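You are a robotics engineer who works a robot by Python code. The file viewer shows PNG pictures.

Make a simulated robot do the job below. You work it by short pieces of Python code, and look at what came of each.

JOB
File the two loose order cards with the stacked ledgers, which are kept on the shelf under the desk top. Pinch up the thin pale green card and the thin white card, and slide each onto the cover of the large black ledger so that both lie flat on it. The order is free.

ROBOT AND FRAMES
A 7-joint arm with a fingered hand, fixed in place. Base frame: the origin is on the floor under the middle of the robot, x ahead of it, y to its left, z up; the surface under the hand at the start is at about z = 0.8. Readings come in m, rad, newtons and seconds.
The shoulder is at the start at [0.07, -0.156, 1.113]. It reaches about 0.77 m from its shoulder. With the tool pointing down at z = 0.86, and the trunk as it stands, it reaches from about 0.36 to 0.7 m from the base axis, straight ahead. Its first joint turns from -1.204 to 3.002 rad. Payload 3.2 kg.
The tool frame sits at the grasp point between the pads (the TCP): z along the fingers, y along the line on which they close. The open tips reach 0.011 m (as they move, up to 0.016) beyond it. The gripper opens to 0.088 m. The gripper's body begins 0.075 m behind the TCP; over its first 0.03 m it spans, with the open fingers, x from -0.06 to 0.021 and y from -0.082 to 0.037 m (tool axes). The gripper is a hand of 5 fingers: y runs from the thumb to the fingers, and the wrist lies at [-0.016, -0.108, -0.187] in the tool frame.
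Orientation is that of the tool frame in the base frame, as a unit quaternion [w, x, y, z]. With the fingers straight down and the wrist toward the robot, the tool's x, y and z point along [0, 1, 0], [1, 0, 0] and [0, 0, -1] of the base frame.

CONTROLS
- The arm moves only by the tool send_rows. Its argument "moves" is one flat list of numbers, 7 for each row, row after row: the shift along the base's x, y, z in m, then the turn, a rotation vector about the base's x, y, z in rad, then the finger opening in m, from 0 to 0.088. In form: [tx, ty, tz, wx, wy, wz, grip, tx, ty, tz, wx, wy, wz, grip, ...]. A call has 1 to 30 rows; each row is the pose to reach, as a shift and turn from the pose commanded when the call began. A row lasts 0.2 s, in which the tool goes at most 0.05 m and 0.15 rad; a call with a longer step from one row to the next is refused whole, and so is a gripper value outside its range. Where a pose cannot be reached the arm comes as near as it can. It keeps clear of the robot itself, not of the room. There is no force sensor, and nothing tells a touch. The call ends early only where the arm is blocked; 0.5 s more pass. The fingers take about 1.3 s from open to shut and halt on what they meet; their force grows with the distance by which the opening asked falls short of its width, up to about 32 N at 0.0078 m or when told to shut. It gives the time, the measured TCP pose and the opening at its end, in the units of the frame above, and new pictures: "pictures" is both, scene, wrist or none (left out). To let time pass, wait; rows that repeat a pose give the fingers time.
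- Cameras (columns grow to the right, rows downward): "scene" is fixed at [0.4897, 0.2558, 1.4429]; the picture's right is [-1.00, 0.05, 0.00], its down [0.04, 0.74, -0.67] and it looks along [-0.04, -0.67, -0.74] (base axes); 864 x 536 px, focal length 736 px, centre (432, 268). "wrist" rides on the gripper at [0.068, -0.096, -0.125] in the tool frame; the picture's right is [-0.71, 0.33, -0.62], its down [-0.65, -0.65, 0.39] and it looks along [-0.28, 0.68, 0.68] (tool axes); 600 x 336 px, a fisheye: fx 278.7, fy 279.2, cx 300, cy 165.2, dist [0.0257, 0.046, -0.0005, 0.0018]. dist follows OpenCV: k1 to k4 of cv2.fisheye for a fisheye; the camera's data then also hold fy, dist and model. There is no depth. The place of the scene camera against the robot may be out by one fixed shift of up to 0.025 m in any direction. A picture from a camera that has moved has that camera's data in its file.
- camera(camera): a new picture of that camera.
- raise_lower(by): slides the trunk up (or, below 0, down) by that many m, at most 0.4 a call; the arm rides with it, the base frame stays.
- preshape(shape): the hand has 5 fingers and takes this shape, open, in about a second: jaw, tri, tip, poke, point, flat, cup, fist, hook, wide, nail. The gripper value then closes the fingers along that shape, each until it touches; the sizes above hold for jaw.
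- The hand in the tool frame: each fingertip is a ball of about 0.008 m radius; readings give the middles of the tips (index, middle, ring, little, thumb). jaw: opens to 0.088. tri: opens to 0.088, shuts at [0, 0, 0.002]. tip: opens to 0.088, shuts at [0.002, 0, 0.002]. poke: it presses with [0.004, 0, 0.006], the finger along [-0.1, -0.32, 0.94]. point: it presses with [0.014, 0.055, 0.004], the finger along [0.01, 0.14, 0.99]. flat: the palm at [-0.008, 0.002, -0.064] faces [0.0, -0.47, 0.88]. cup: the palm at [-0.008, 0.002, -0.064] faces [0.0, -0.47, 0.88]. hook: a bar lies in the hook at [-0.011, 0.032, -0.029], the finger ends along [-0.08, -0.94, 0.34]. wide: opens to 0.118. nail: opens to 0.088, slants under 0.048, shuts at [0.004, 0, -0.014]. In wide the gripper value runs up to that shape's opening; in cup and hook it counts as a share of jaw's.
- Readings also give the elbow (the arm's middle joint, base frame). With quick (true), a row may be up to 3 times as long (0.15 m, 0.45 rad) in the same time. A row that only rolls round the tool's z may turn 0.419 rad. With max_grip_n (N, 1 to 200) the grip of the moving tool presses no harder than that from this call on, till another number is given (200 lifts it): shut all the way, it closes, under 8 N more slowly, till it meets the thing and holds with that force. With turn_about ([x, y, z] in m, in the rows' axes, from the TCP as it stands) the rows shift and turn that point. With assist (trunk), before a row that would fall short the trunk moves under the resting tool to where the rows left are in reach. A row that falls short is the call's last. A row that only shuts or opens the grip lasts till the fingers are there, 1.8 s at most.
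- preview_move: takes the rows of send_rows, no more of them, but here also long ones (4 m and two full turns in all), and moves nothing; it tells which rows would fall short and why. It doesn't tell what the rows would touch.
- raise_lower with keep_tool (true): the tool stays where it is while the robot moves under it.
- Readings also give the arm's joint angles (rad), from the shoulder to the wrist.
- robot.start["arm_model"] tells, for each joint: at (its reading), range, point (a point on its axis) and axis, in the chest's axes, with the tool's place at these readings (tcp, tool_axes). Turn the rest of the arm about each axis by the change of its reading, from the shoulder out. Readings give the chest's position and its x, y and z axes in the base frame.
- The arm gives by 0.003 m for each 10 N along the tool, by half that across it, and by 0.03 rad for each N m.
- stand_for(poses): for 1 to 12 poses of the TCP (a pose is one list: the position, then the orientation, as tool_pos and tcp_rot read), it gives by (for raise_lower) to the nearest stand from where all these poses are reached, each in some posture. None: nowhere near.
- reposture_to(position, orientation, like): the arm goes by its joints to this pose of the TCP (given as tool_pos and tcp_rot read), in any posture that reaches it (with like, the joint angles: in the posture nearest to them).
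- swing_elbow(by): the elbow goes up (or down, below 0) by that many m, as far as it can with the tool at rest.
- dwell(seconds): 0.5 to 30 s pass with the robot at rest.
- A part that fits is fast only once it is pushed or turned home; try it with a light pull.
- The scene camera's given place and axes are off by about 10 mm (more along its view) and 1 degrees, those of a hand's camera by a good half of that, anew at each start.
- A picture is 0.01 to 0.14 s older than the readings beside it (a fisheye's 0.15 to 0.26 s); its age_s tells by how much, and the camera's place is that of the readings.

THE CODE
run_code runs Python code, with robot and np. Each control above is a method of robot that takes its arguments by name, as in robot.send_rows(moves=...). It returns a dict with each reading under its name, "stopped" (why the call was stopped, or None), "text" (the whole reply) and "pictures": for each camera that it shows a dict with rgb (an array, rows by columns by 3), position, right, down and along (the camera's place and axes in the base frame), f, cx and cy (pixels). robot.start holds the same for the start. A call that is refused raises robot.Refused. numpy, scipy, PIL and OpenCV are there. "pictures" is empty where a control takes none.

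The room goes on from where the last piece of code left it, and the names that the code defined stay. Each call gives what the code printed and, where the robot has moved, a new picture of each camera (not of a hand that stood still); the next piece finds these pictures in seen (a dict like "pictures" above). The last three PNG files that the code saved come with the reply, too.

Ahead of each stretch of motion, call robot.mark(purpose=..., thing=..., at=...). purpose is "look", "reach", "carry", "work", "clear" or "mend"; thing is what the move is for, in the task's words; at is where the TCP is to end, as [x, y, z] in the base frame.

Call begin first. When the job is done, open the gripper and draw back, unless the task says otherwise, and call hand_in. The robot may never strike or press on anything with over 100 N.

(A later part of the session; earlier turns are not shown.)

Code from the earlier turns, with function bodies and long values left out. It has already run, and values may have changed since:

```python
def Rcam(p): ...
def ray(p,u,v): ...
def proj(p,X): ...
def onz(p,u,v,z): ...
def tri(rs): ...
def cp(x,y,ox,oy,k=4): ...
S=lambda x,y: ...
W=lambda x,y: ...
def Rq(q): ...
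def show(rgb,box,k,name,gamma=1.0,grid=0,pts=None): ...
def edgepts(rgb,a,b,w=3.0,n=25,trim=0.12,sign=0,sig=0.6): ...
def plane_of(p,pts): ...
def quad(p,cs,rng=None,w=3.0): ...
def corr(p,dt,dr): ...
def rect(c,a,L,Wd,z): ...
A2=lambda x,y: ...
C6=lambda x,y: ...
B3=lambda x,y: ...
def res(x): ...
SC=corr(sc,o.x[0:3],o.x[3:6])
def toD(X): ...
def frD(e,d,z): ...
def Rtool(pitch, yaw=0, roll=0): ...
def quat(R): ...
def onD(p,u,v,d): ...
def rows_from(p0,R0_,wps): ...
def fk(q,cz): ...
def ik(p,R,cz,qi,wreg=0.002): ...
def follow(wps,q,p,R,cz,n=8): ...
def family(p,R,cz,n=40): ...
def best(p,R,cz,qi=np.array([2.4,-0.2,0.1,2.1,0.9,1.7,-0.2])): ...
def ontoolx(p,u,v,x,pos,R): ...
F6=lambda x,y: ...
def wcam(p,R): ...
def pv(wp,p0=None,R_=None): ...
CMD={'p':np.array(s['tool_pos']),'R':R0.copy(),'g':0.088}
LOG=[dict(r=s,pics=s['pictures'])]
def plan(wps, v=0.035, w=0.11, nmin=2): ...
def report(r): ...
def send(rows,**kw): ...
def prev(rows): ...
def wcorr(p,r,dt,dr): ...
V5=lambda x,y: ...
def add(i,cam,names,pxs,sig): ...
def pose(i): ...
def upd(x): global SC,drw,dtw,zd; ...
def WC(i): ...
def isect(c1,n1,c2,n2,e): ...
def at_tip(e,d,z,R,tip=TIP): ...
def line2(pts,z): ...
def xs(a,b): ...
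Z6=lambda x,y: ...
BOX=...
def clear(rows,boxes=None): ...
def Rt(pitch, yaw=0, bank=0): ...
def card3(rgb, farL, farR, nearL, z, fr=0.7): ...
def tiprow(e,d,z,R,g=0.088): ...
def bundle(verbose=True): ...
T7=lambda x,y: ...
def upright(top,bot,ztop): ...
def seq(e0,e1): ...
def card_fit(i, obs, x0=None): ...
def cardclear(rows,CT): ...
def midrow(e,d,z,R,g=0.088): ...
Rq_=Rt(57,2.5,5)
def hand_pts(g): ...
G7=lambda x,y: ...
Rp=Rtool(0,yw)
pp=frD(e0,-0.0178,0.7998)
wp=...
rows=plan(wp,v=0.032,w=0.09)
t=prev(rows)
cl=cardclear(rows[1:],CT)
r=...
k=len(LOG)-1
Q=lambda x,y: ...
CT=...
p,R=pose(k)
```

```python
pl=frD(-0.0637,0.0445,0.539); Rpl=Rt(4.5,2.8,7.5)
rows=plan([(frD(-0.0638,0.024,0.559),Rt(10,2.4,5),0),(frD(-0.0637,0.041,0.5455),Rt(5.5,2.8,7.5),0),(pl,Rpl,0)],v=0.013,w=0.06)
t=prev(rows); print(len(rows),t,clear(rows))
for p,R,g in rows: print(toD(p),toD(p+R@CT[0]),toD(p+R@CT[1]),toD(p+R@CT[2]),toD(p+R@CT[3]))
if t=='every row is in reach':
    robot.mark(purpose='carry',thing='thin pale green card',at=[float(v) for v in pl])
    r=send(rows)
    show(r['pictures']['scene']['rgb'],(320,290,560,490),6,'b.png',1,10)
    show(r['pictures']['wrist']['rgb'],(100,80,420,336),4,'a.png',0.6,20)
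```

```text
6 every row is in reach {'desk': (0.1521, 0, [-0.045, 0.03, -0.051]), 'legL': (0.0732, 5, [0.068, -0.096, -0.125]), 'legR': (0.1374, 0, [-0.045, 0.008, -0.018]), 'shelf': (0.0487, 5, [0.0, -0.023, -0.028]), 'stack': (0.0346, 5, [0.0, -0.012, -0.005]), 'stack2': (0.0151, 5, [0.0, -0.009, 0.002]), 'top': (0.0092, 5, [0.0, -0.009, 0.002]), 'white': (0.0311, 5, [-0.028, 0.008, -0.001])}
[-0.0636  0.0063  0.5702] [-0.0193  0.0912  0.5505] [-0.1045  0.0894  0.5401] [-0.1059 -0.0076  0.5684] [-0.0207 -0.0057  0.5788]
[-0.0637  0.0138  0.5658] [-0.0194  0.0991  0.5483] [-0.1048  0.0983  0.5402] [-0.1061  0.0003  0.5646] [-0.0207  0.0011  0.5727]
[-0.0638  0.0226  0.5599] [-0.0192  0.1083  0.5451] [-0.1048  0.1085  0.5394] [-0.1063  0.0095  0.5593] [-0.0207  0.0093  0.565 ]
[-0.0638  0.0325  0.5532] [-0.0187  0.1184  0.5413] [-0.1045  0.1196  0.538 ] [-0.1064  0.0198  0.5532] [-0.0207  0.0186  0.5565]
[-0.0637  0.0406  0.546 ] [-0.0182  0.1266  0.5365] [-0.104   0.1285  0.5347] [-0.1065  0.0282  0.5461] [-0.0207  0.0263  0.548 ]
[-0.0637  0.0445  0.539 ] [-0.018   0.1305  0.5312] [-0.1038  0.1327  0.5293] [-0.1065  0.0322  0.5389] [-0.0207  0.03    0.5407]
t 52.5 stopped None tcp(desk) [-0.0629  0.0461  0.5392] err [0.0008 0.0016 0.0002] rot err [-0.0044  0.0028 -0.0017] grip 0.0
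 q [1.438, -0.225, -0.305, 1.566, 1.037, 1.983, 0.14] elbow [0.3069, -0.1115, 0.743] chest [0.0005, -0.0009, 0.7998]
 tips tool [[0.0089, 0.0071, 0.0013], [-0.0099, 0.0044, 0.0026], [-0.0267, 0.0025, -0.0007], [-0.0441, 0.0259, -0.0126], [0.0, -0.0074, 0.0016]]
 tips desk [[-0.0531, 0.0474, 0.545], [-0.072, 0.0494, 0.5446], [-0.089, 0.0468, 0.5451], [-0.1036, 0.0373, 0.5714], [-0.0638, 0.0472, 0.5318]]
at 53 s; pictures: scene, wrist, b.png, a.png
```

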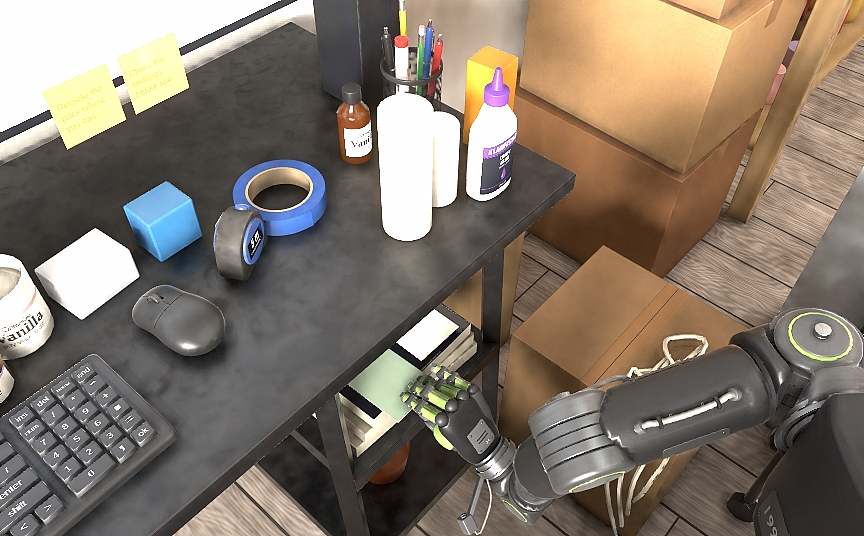

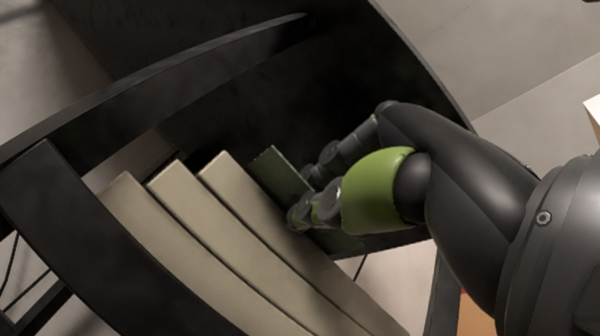

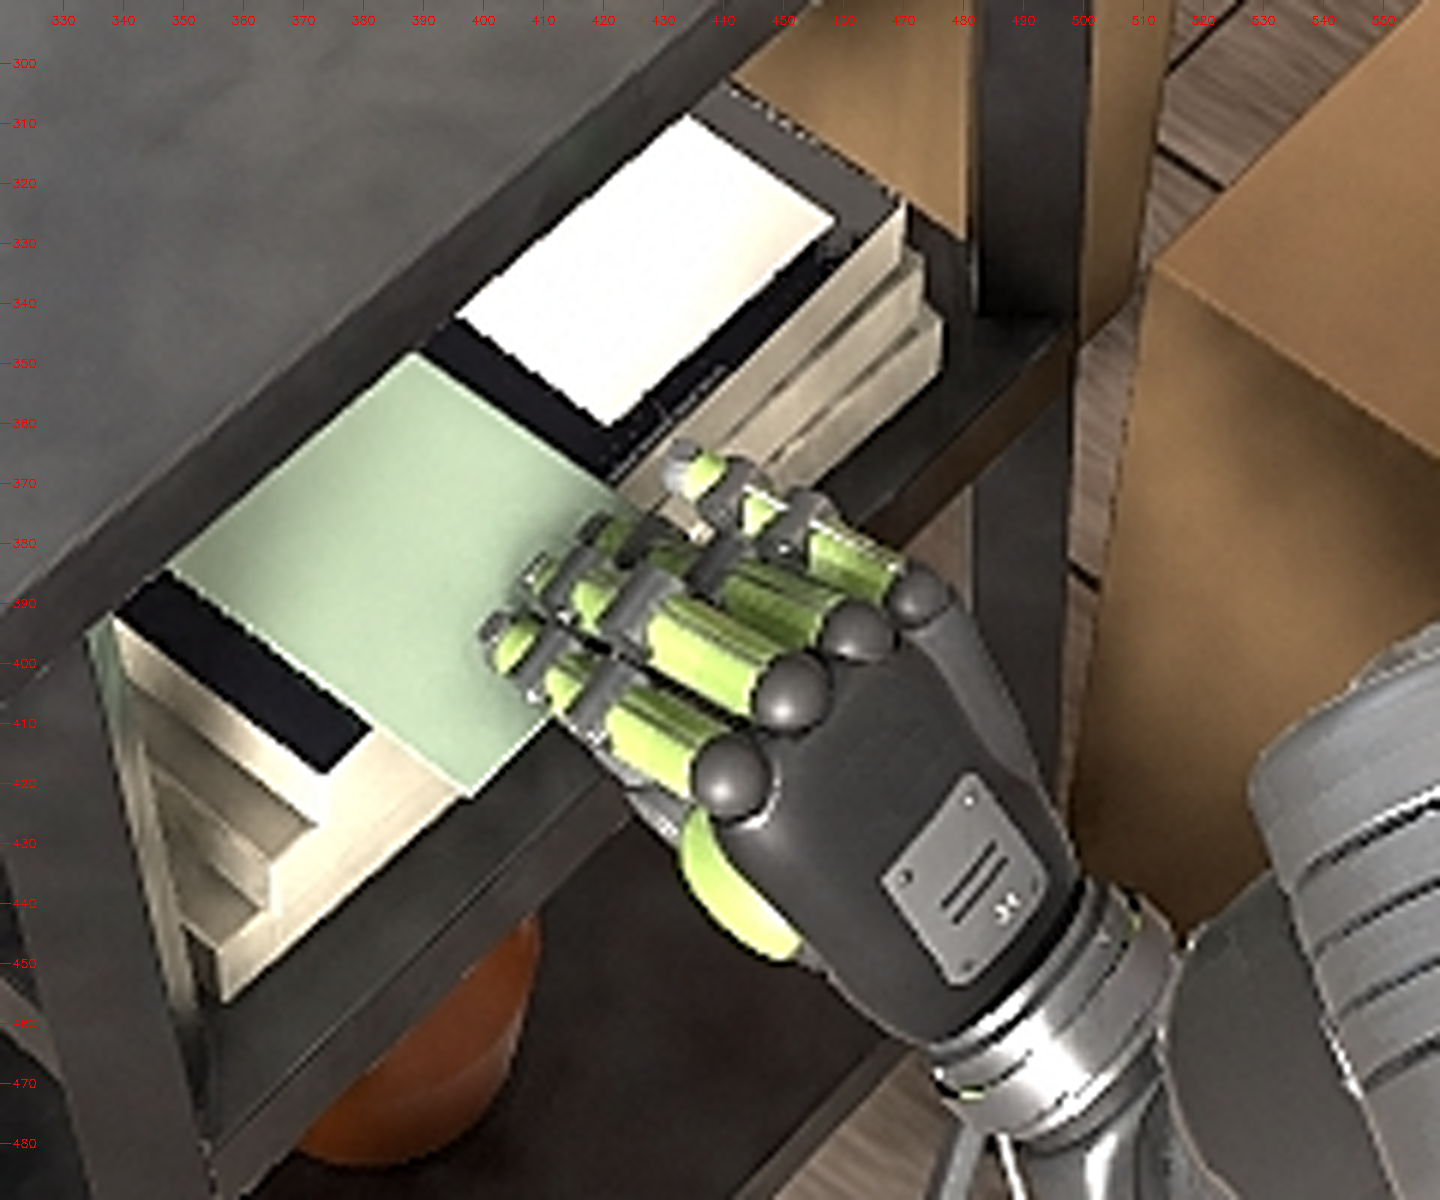

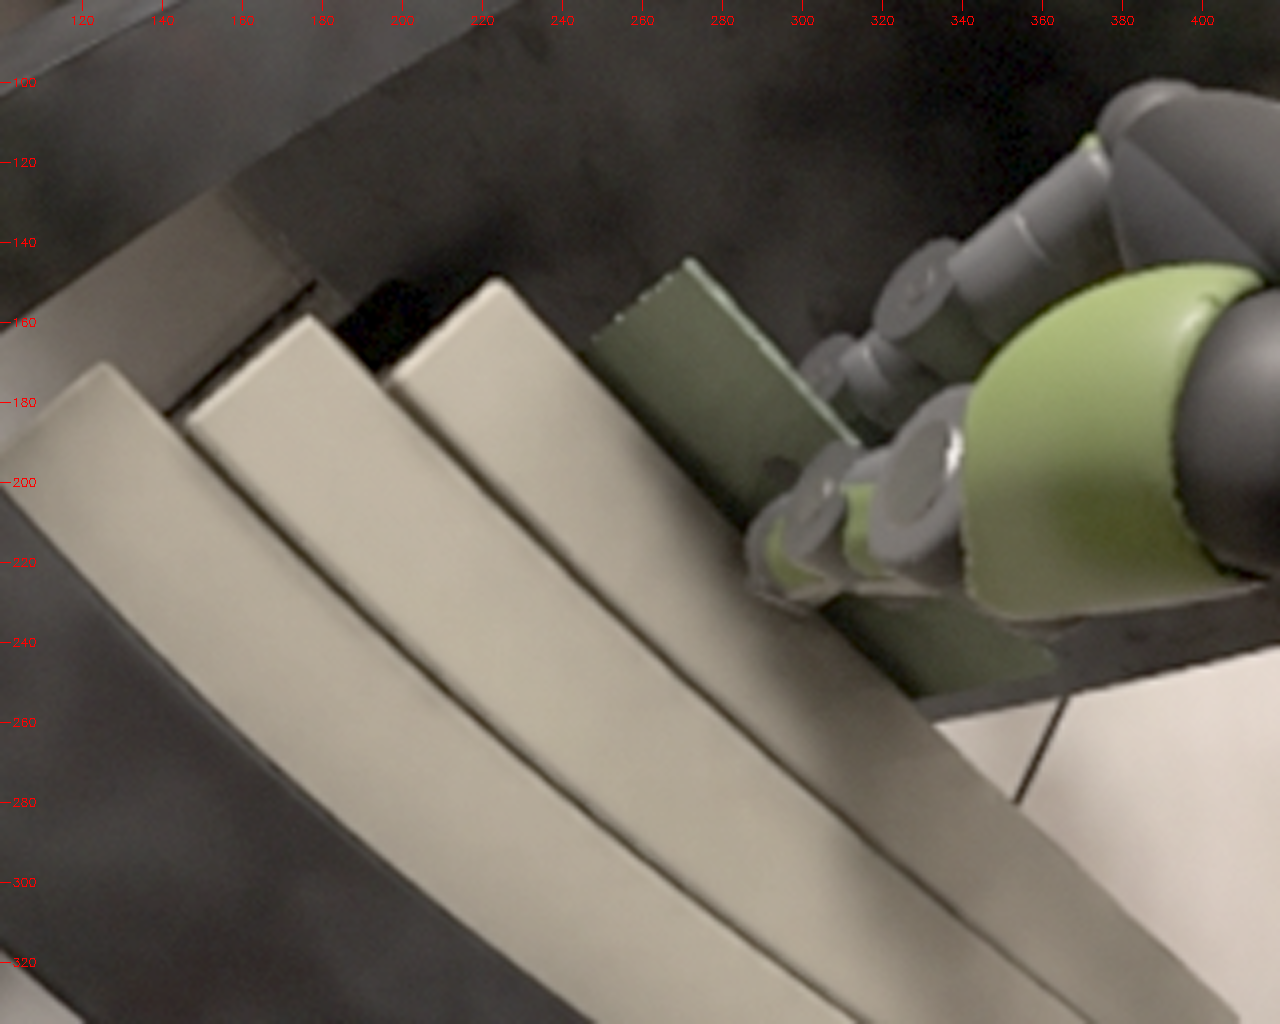

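```python
robot.mark(purpose='clear',thing='thin pale green card',at=[float(v) for v in pl])
r=send([(pl,Rpl,0.03)])
show(r['pictures']['scene']['rgb'],(320,290,560,490),6,'a.png',1,10)
rows=plan([(frD(-0.0637,0.037,0.535),Rt(22,2.7,6),0.058),midrow(-0.068,0.066,0.563,Rt(46,2.5,5),0.084),midrow(-0.068,0.075,0.552,Rq_)],v=0.02,w=0.1)
rows+=[midrow(-0.068,0.075,0.546,Rq_),midrow(-0.068,0.075,0.5426,Rq_)]
print(prev(rows+[midrow(-0.066,0.119,0.5426,Rq_)]),clear(rows+[midrow(-0.066,0.119,0.5426,Rq_)]))
```

```text
t 54.7 stopped None tcp(desk) [-0.0628  0.046   0.5391] err [0.0009 0.0015 0.0001] rot err [ 0.0002  0.003  -0.0002] grip 0.0267
 q [1.44, -0.225, -0.304, 1.569, 1.037, 1.981, 0.141] elbow [0.3074, -0.1063, 0.7406] chest [0.0006, -0.0009, 0.7998]
 tips tool [[0.0082, 0.0187, 0.0036], [-0.0095, 0.0227, 0.0029], [-0.0267, 0.0231, 0.0003], [-0.0436, 0.0274, -0.0131], [0.0001, -0.0227, 0.0029]]
 tips desk [[-0.0521, 0.0506, 0.5563], [-0.0691, 0.051, 0.5625], [-0.0862, 0.0493, 0.5653], [-0.1029, 0.037, 0.5728], [-0.0655, 0.0473, 0.5164]]
every row is in reach {'desk': (0.1413, 10, [-0.016, -0.01, -0.1]), 'legL': (0.0541, 13, [0.068, -0.096, -0.125]), 'legR': (0.1378, 0, [-0.045, 0.026, -0.074]), 'shelf': (0.0159, 13, [0.0, -0.052, 0.002]), 'stack': (0.0157, 13, [0.0, -0.052, 0.002]), 'stack2': (0.0104, 0, [0.0, -0.027, 0.002]), 'top': (-0.0019, 12, [-0.01, 0.052, 0.003]), 'white': (0.0208, 13, [-0.045, 0.052, -0.018])}
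at 55 s; pictures: scene, wrist, a.png
```

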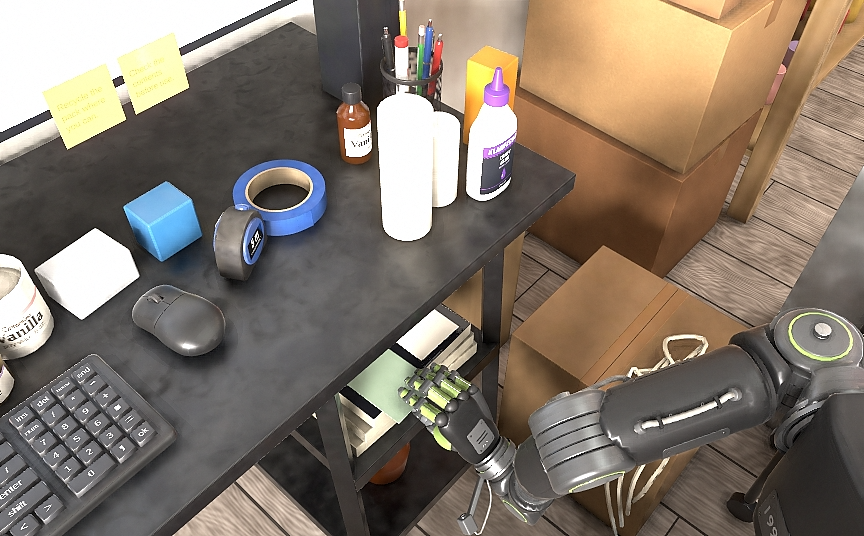

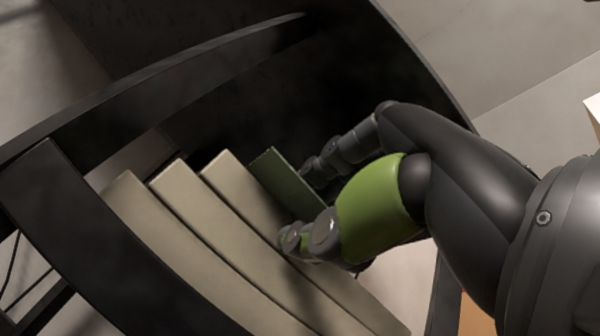

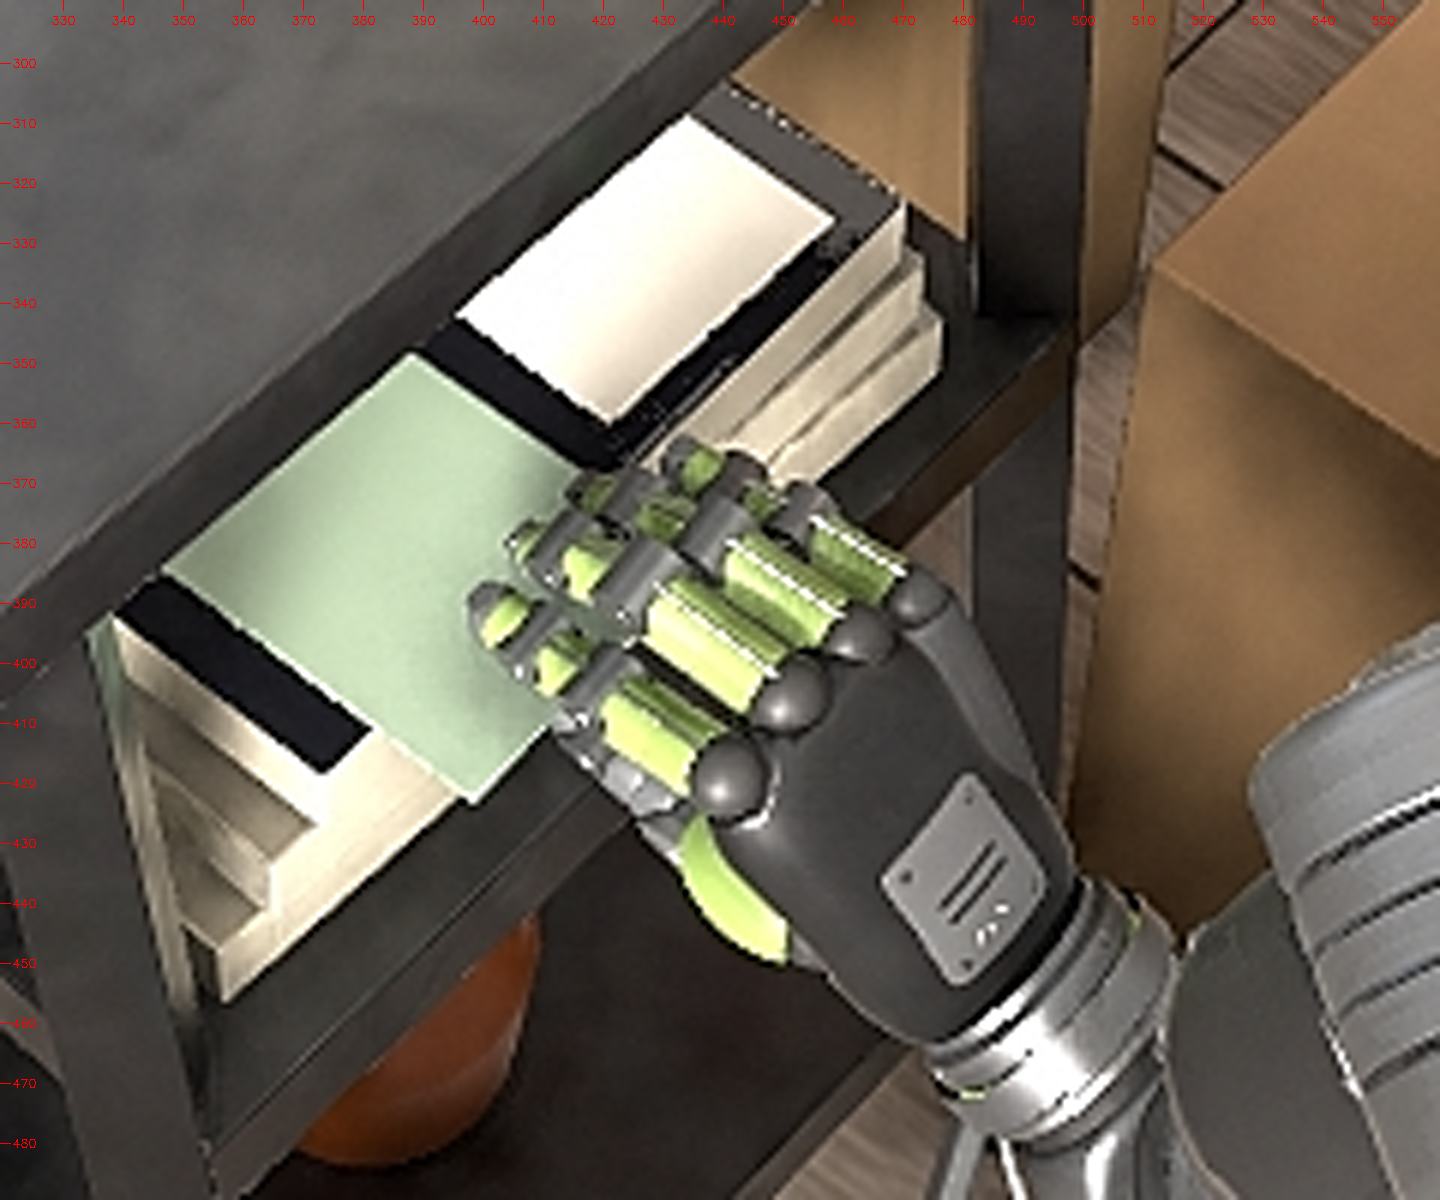

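```python
gq=[toD(onz(SC,*Q(*u),0.5372))[:2] for u in [(161,571),(411,350),(472,804)]]; print(gq)
robot.mark(purpose='reach',thing='thin pale green card',at=[float(v) for v in rows[-1][0]])
r=send(rows)
dz=toD(np.array(r['tool_pos']))[2]-toD(CMD['p'])[2]
if dz>0.0007:
    push=0.0735-gq[2][1]
    rows=plan([midrow(-0.068+0.03*push,0.075+push,0.5426,Rq_)],v=0.010)
    print(push,clear(rows))
    robot.mark(purpose='work',thing='thin pale green card',at=[float(v) for v in rows[-1][0]])
    r=send(rows)
show(r['pictures']['scene']['rgb'],(320,290,560,490),6,'a.png',1,10)
show(r['pictures']['wrist']['rgb'],(100,0,420,336),4,'b.png',0.6,20)
```

```text
[array([-0.016 ,  0.1254]), array([-0.1028,  0.127 ]), array([-0.021,  0.027])]
t 57.8 stopped None tcp(desk) [-0.0607  0.0278  0.5168] err [ 0.0017 -0.0014  0.0006] rot err [-0.0062  0.0018 -0.0006] grip 0.0871
 q [2.166, -0.024, -0.033, 2.149, 0.768, 1.189, -0.075] elbow [0.2921, -0.1526, 0.9214] chest [0.0, -0.0007, 0.8012]
 tips tool [[0.0077, 0.0497, -0.0019], [-0.0102, 0.0527, 0.0032], [-0.0272, 0.0509, -0.0007], [-0.045, 0.0436, -0.0191], [-0.0009, -0.0532, 0.0017]]
 tips desk [[-0.0488, 0.0678, 0.545], [-0.0667, 0.0739, 0.5439], [-0.0835, 0.071, 0.5476], [-0.101, 0.0555, 0.5604], [-0.0661, -0.0155, 0.4863]]
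at 58 s; pictures: scene, wrist, a.png, b.png
```

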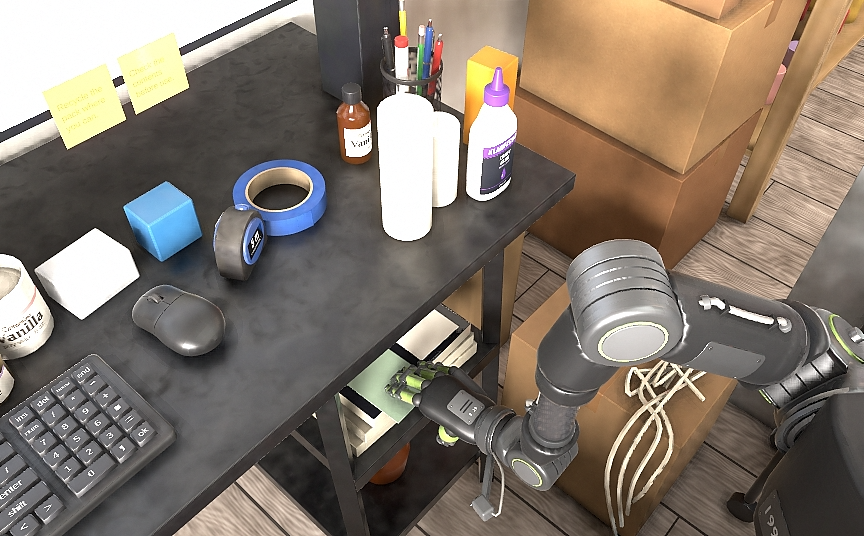

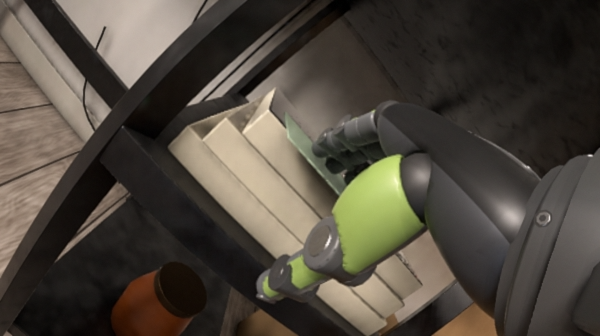

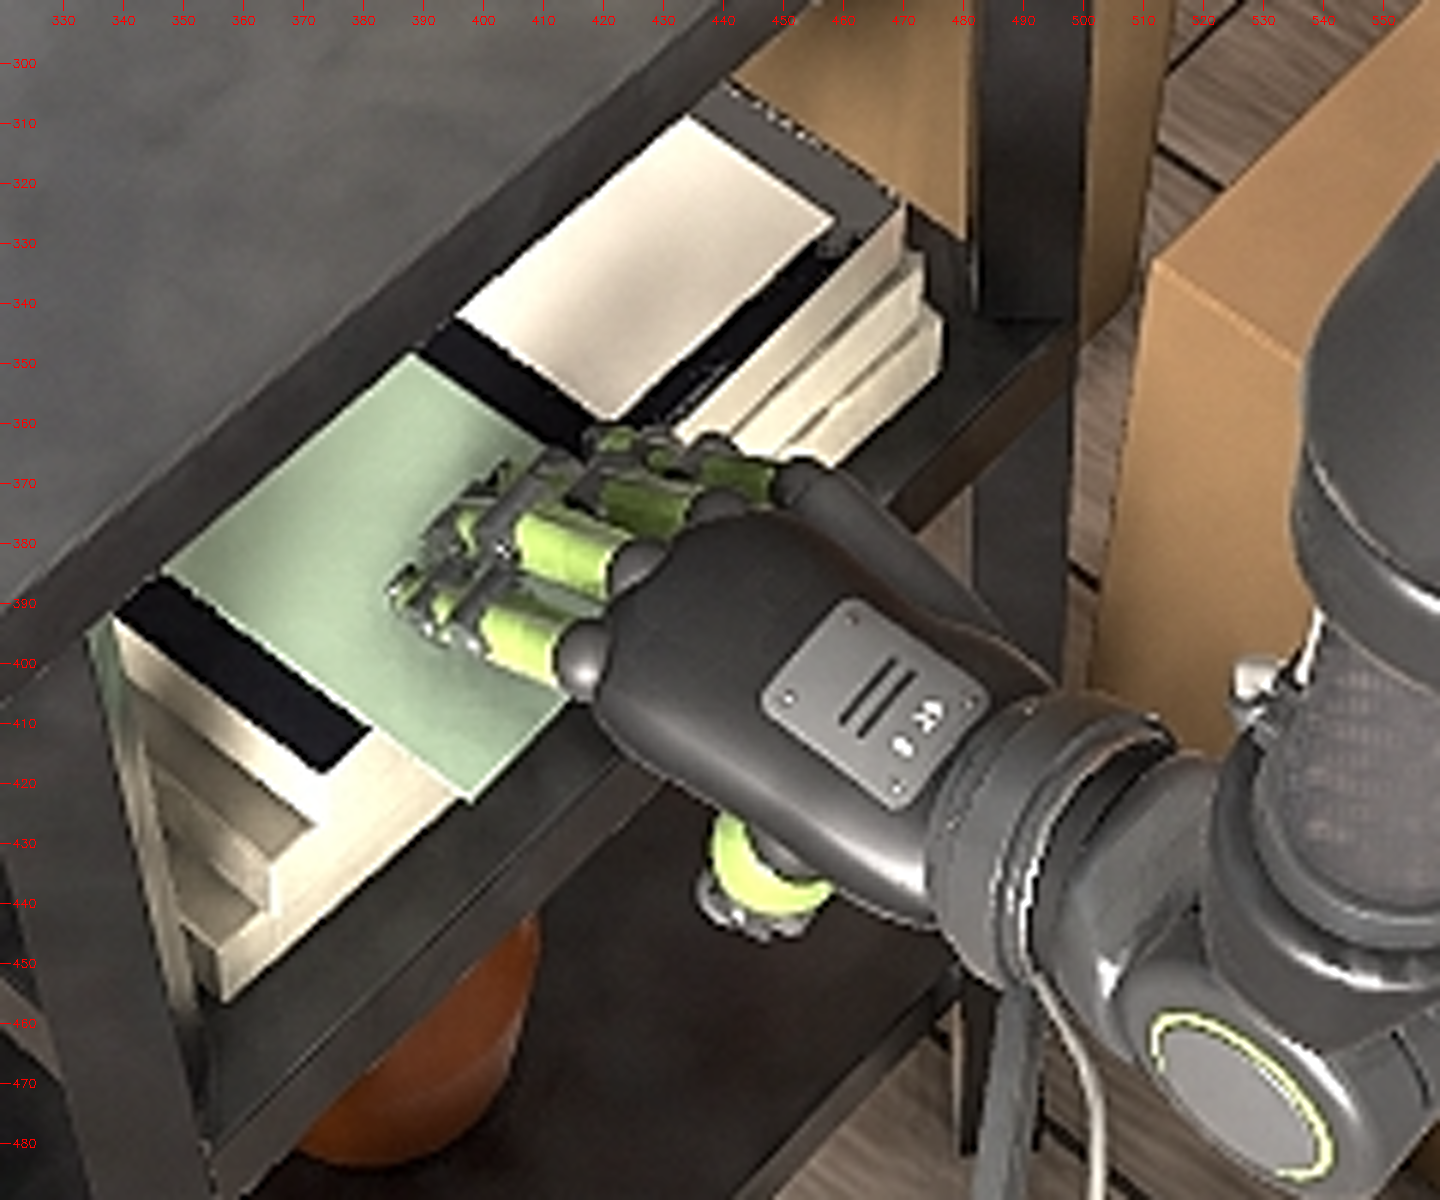

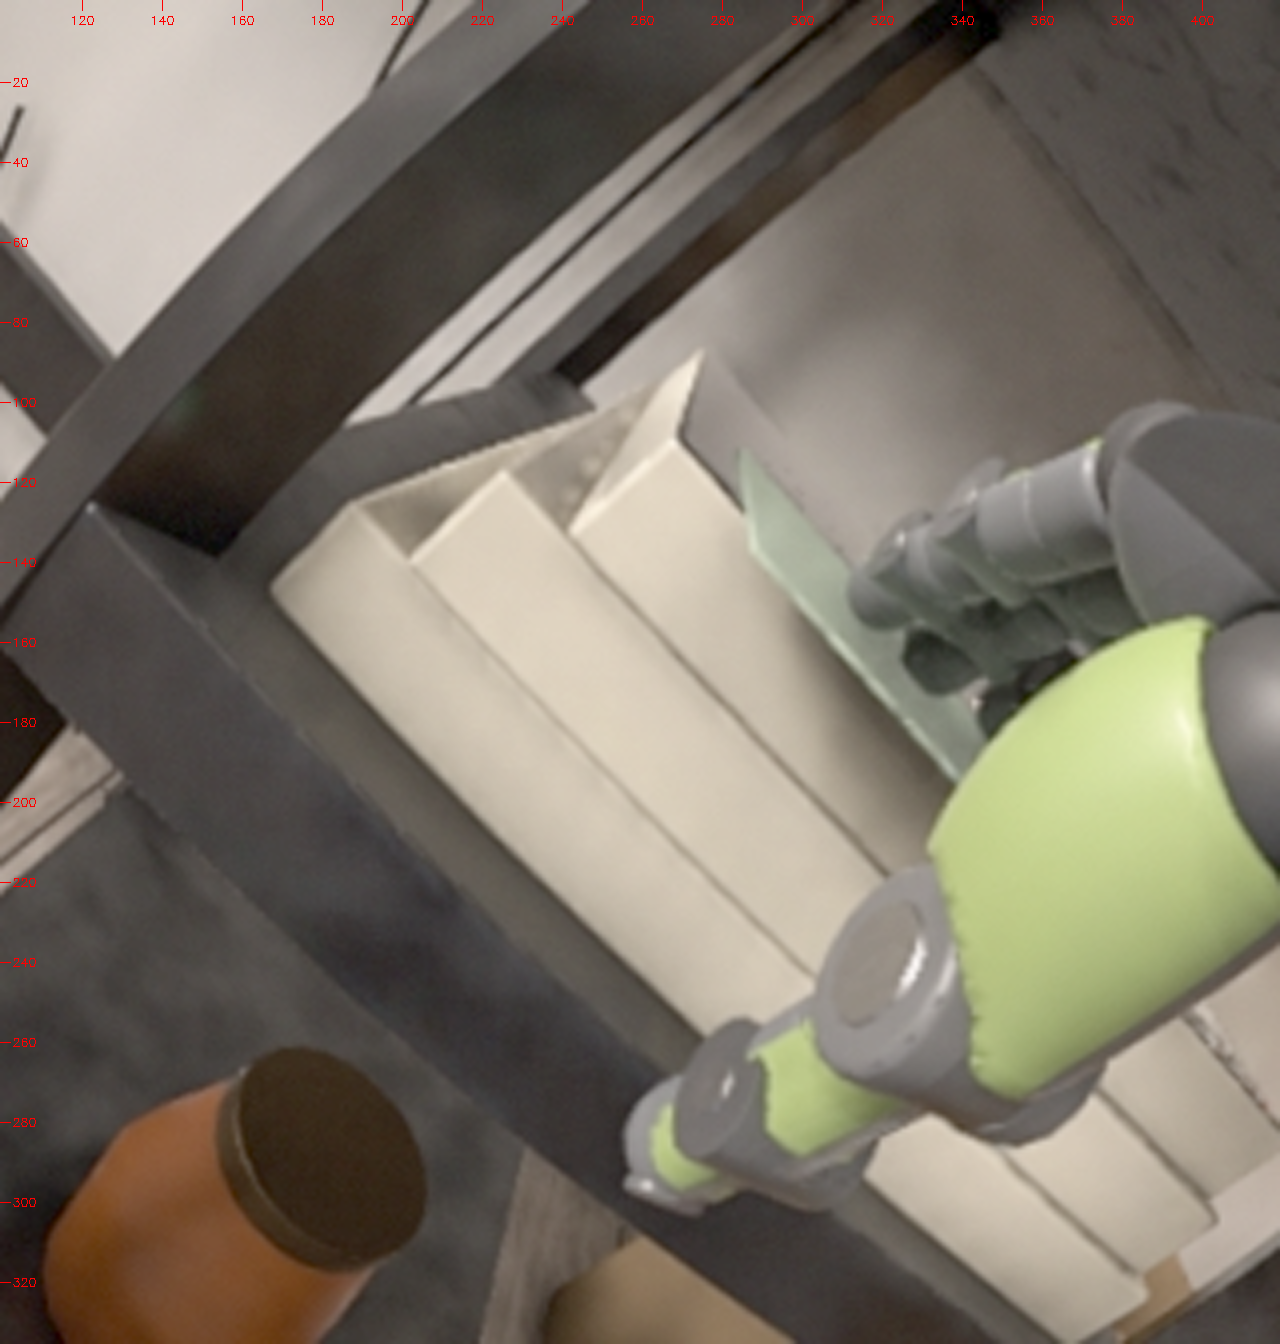

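```python
push=0.046
rows=plan([midrow(-0.0679,0.078,0.5421,Rq_),midrow(-0.068+0.03*push,0.075+push,0.5421,Rq_)],v=0.010)
print(clear(rows))
robot.mark(purpose='work',thing='thin pale green card',at=[float(v) for v in rows[-1][0]])
r=send(rows)
show(r['pictures']['scene']['rgb'],(320,290,560,490),6,'a.png',1,10)
show(r['pictures']['wrist']['rgb'],(100,0,420,336),4,'b.png',0.6,20)
```

```text
{'desk': (0.1422, 5, [-0.016, -0.108, -0.187]), 'legL': (0.0525, 5, [0.068, -0.096, -0.125]), 'legR': (0.1419, 0, [-0.045, 0.026, -0.074]), 'shelf': (0.0153, 5, [0.0, -0.052, 0.002]), 'stack': (0.0136, 5, [0.0, -0.052, 0.002]), 'stack2': (0.0191, 5, [0.0, -0.052, 0.002]), 'top': (-0.0024, 0, [-0.01, 0.052, 0.003]), 'white': (0.0196, 1, [-0.045, 0.052, -0.018])}
t 59.6 stopped None tcp(desk) [-0.0582  0.0733  0.5188] err [ 0.0028 -0.0019  0.0031] rot err [-0.0145  0.0006  0.0001] grip 0.0866
 q [2.136, 0.021, -0.113, 2.014, 0.705, 1.086, -0.11] elbow [0.2949, -0.1649, 0.9136] chest [-0.0001, -0.0006, 0.8012]
 tips tool [[0.0093, 0.0477, -0.0024], [-0.0096, 0.0507, 0.0031], [-0.0272, 0.0509, -0.0007], [-0.0448, 0.0454, -0.0185], [-0.0009, -0.0532, 0.0017]]
 tips desk [[-0.0448, 0.1111, 0.5464], [-0.0636, 0.1174, 0.5452], [-0.0809, 0.1162, 0.55], [-0.0981, 0.1024, 0.5632], [-0.0636, 0.0303, 0.488]]
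at 60 s; pictures: scene, wrist, a.png, b.png
```

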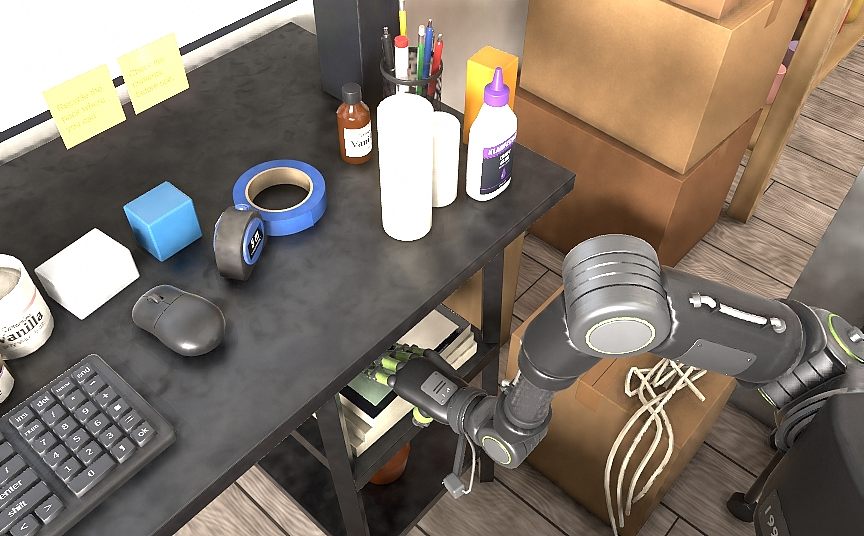

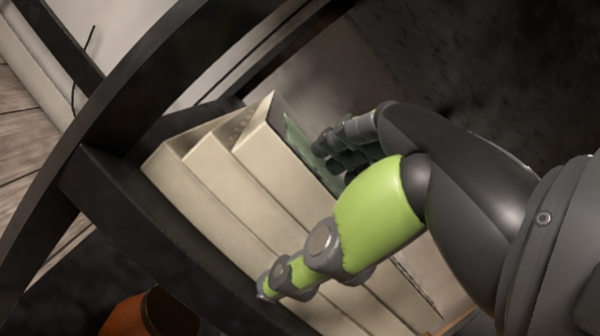

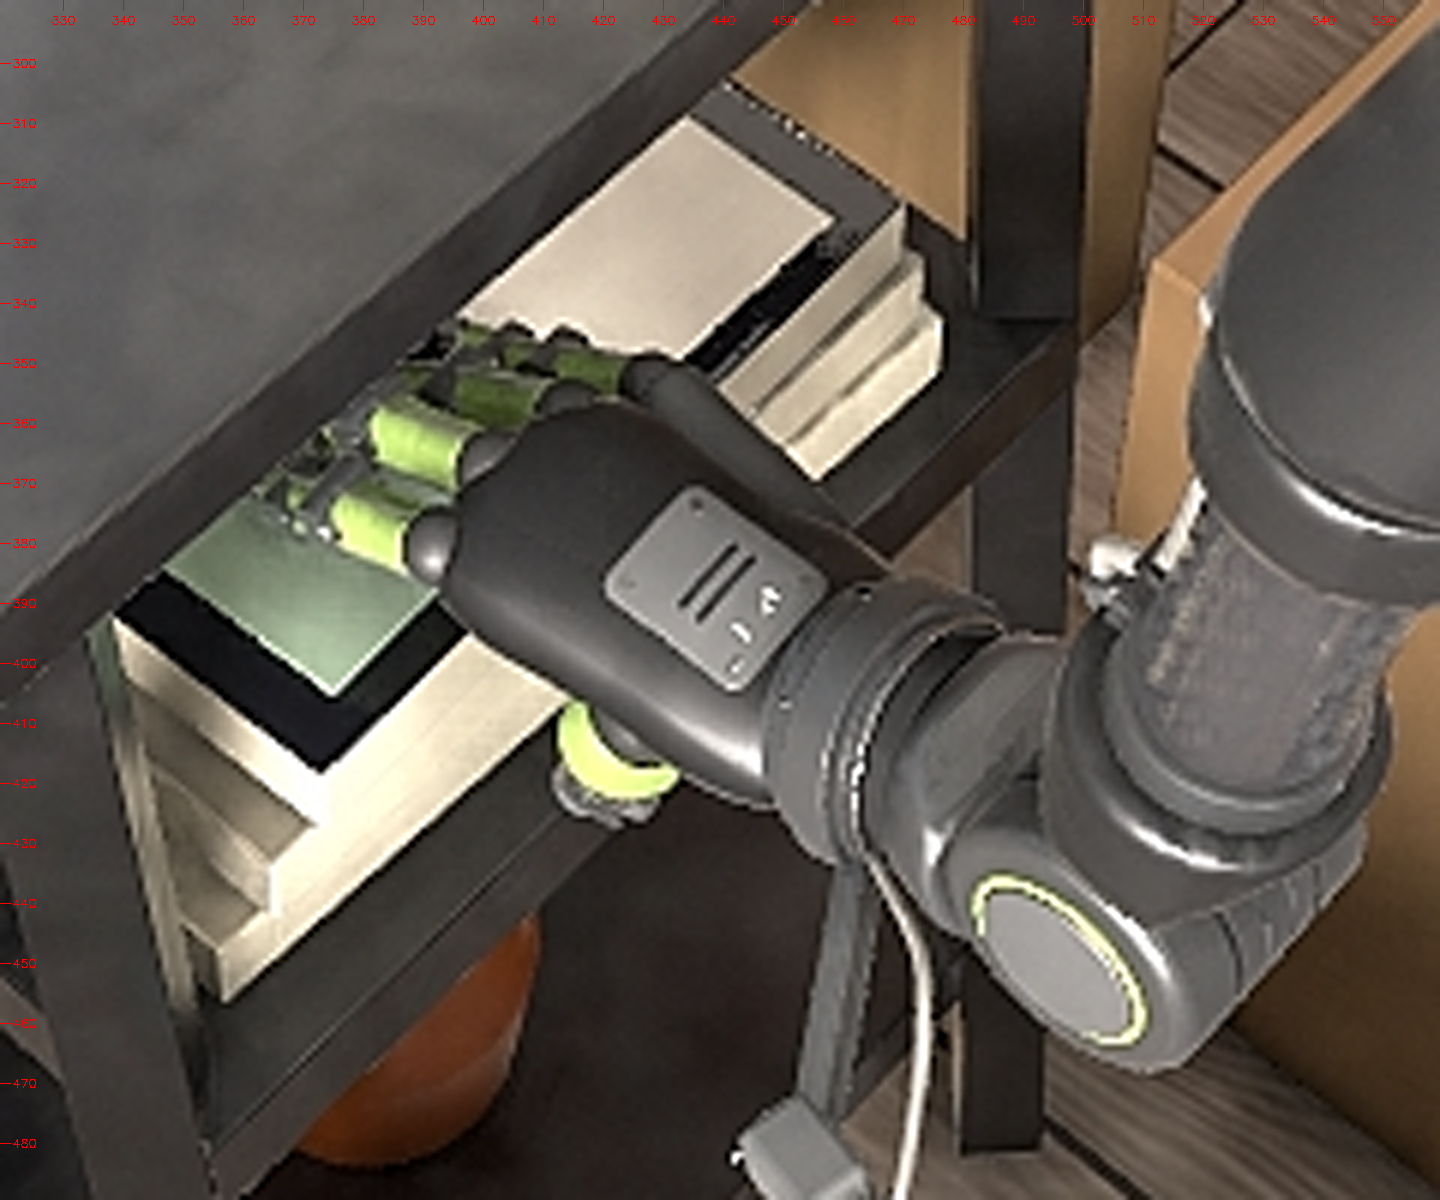

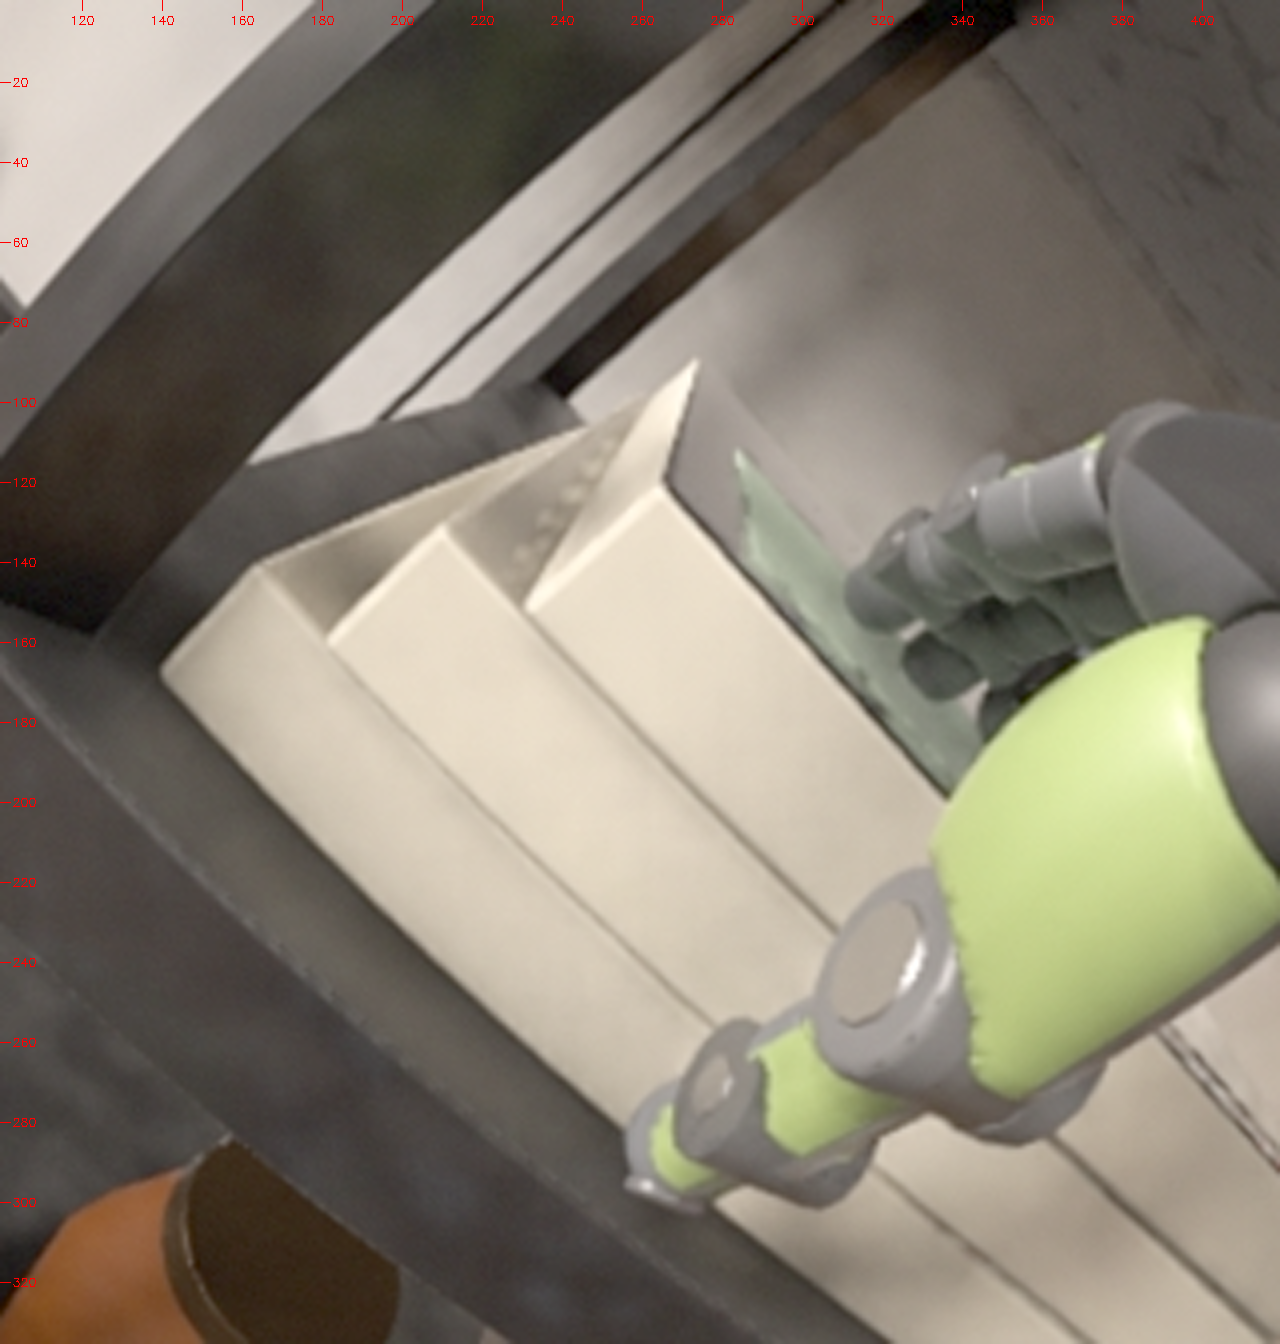

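```python
lift=[midrow(-0.0666,0.121,0.549,Rq_),midrow(-0.0666,0.120,0.557,Rq_)]
sv=dict(CMD); CMD['p'],CMD['R']=lift[-1][0],lift[-1][1]
rows=lift+plan([midrow(-0.062,0.06,0.585,Rt(50,-4,3)),midrow(-0.045,-0.035,0.615,Rt(42,-14,1))],v=0.032,w=0.09)
CMD.update(sv)
t=prev(rows); print(len(rows),t,clear(rows[2:]))
if t=='every row is in reach':
    robot.mark(purpose='clear',thing='thin pale green card',at=[float(v) for v in rows[-1][0]])
    r=send(rows)
    show(r['pictures']['scene']['rgb'],(320,290,560,490),6,'a.png',1,10)
    show(r['pictures']['wrist']['rgb'],(100,80,420,336),4,'b.png',0.6,20)
```

```text
8 every row is in reach {'desk': (0.1223, 3, [-0.045, 0.054, -0.051]), 'legL': (0.0571, 3, [0.009, 0.054, -0.034]), 'legR': (0.1455, 0, [-0.045, 0.026, -0.074]), 'shelf': (0.0401, 0, [0.0, -0.052, 0.002]), 'stack': (0.0368, 0, [0.0, -0.052, 0.002]), 'stack2': (0.0372, 0, [0.0, -0.052, 0.002]), 'top': (0.0226, 0, [-0.01, 0.052, 0.003]), 'white': (0.0372, 0, [-0.028, 0.052, -0.001])}
t 61.8 stopped None tcp(desk) [-0.0264 -0.07    0.5785] err [ 0.0006 -0.0011  0.0002] rot err [ 0.0032 -0.0007 -0.0019] grip 0.0867
 q [2.182, -0.215, 0.38, 2.108, 1.415, 1.663, -0.115] elbow [0.2822, -0.0925, 0.9184] chest [0.0003, -0.0006, 0.8012]
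 tips tool [[0.0084, 0.0492, -0.0008], [-0.009, 0.0521, 0.0032], [-0.0272, 0.0509, -0.0007], [-0.0448, 0.0464, -0.0192], [0.0001, -0.0529, 0.0019]]
 tips desk [[-0.0255, -0.0364, 0.6153], [-0.0435, -0.0358, 0.6151], [-0.0603, -0.0438, 0.6172], [-0.0731, -0.0643, 0.6266], [-0.0187, -0.1033, 0.538]]
at 62 s; pictures: scene, wrist, a.png, b.png
```

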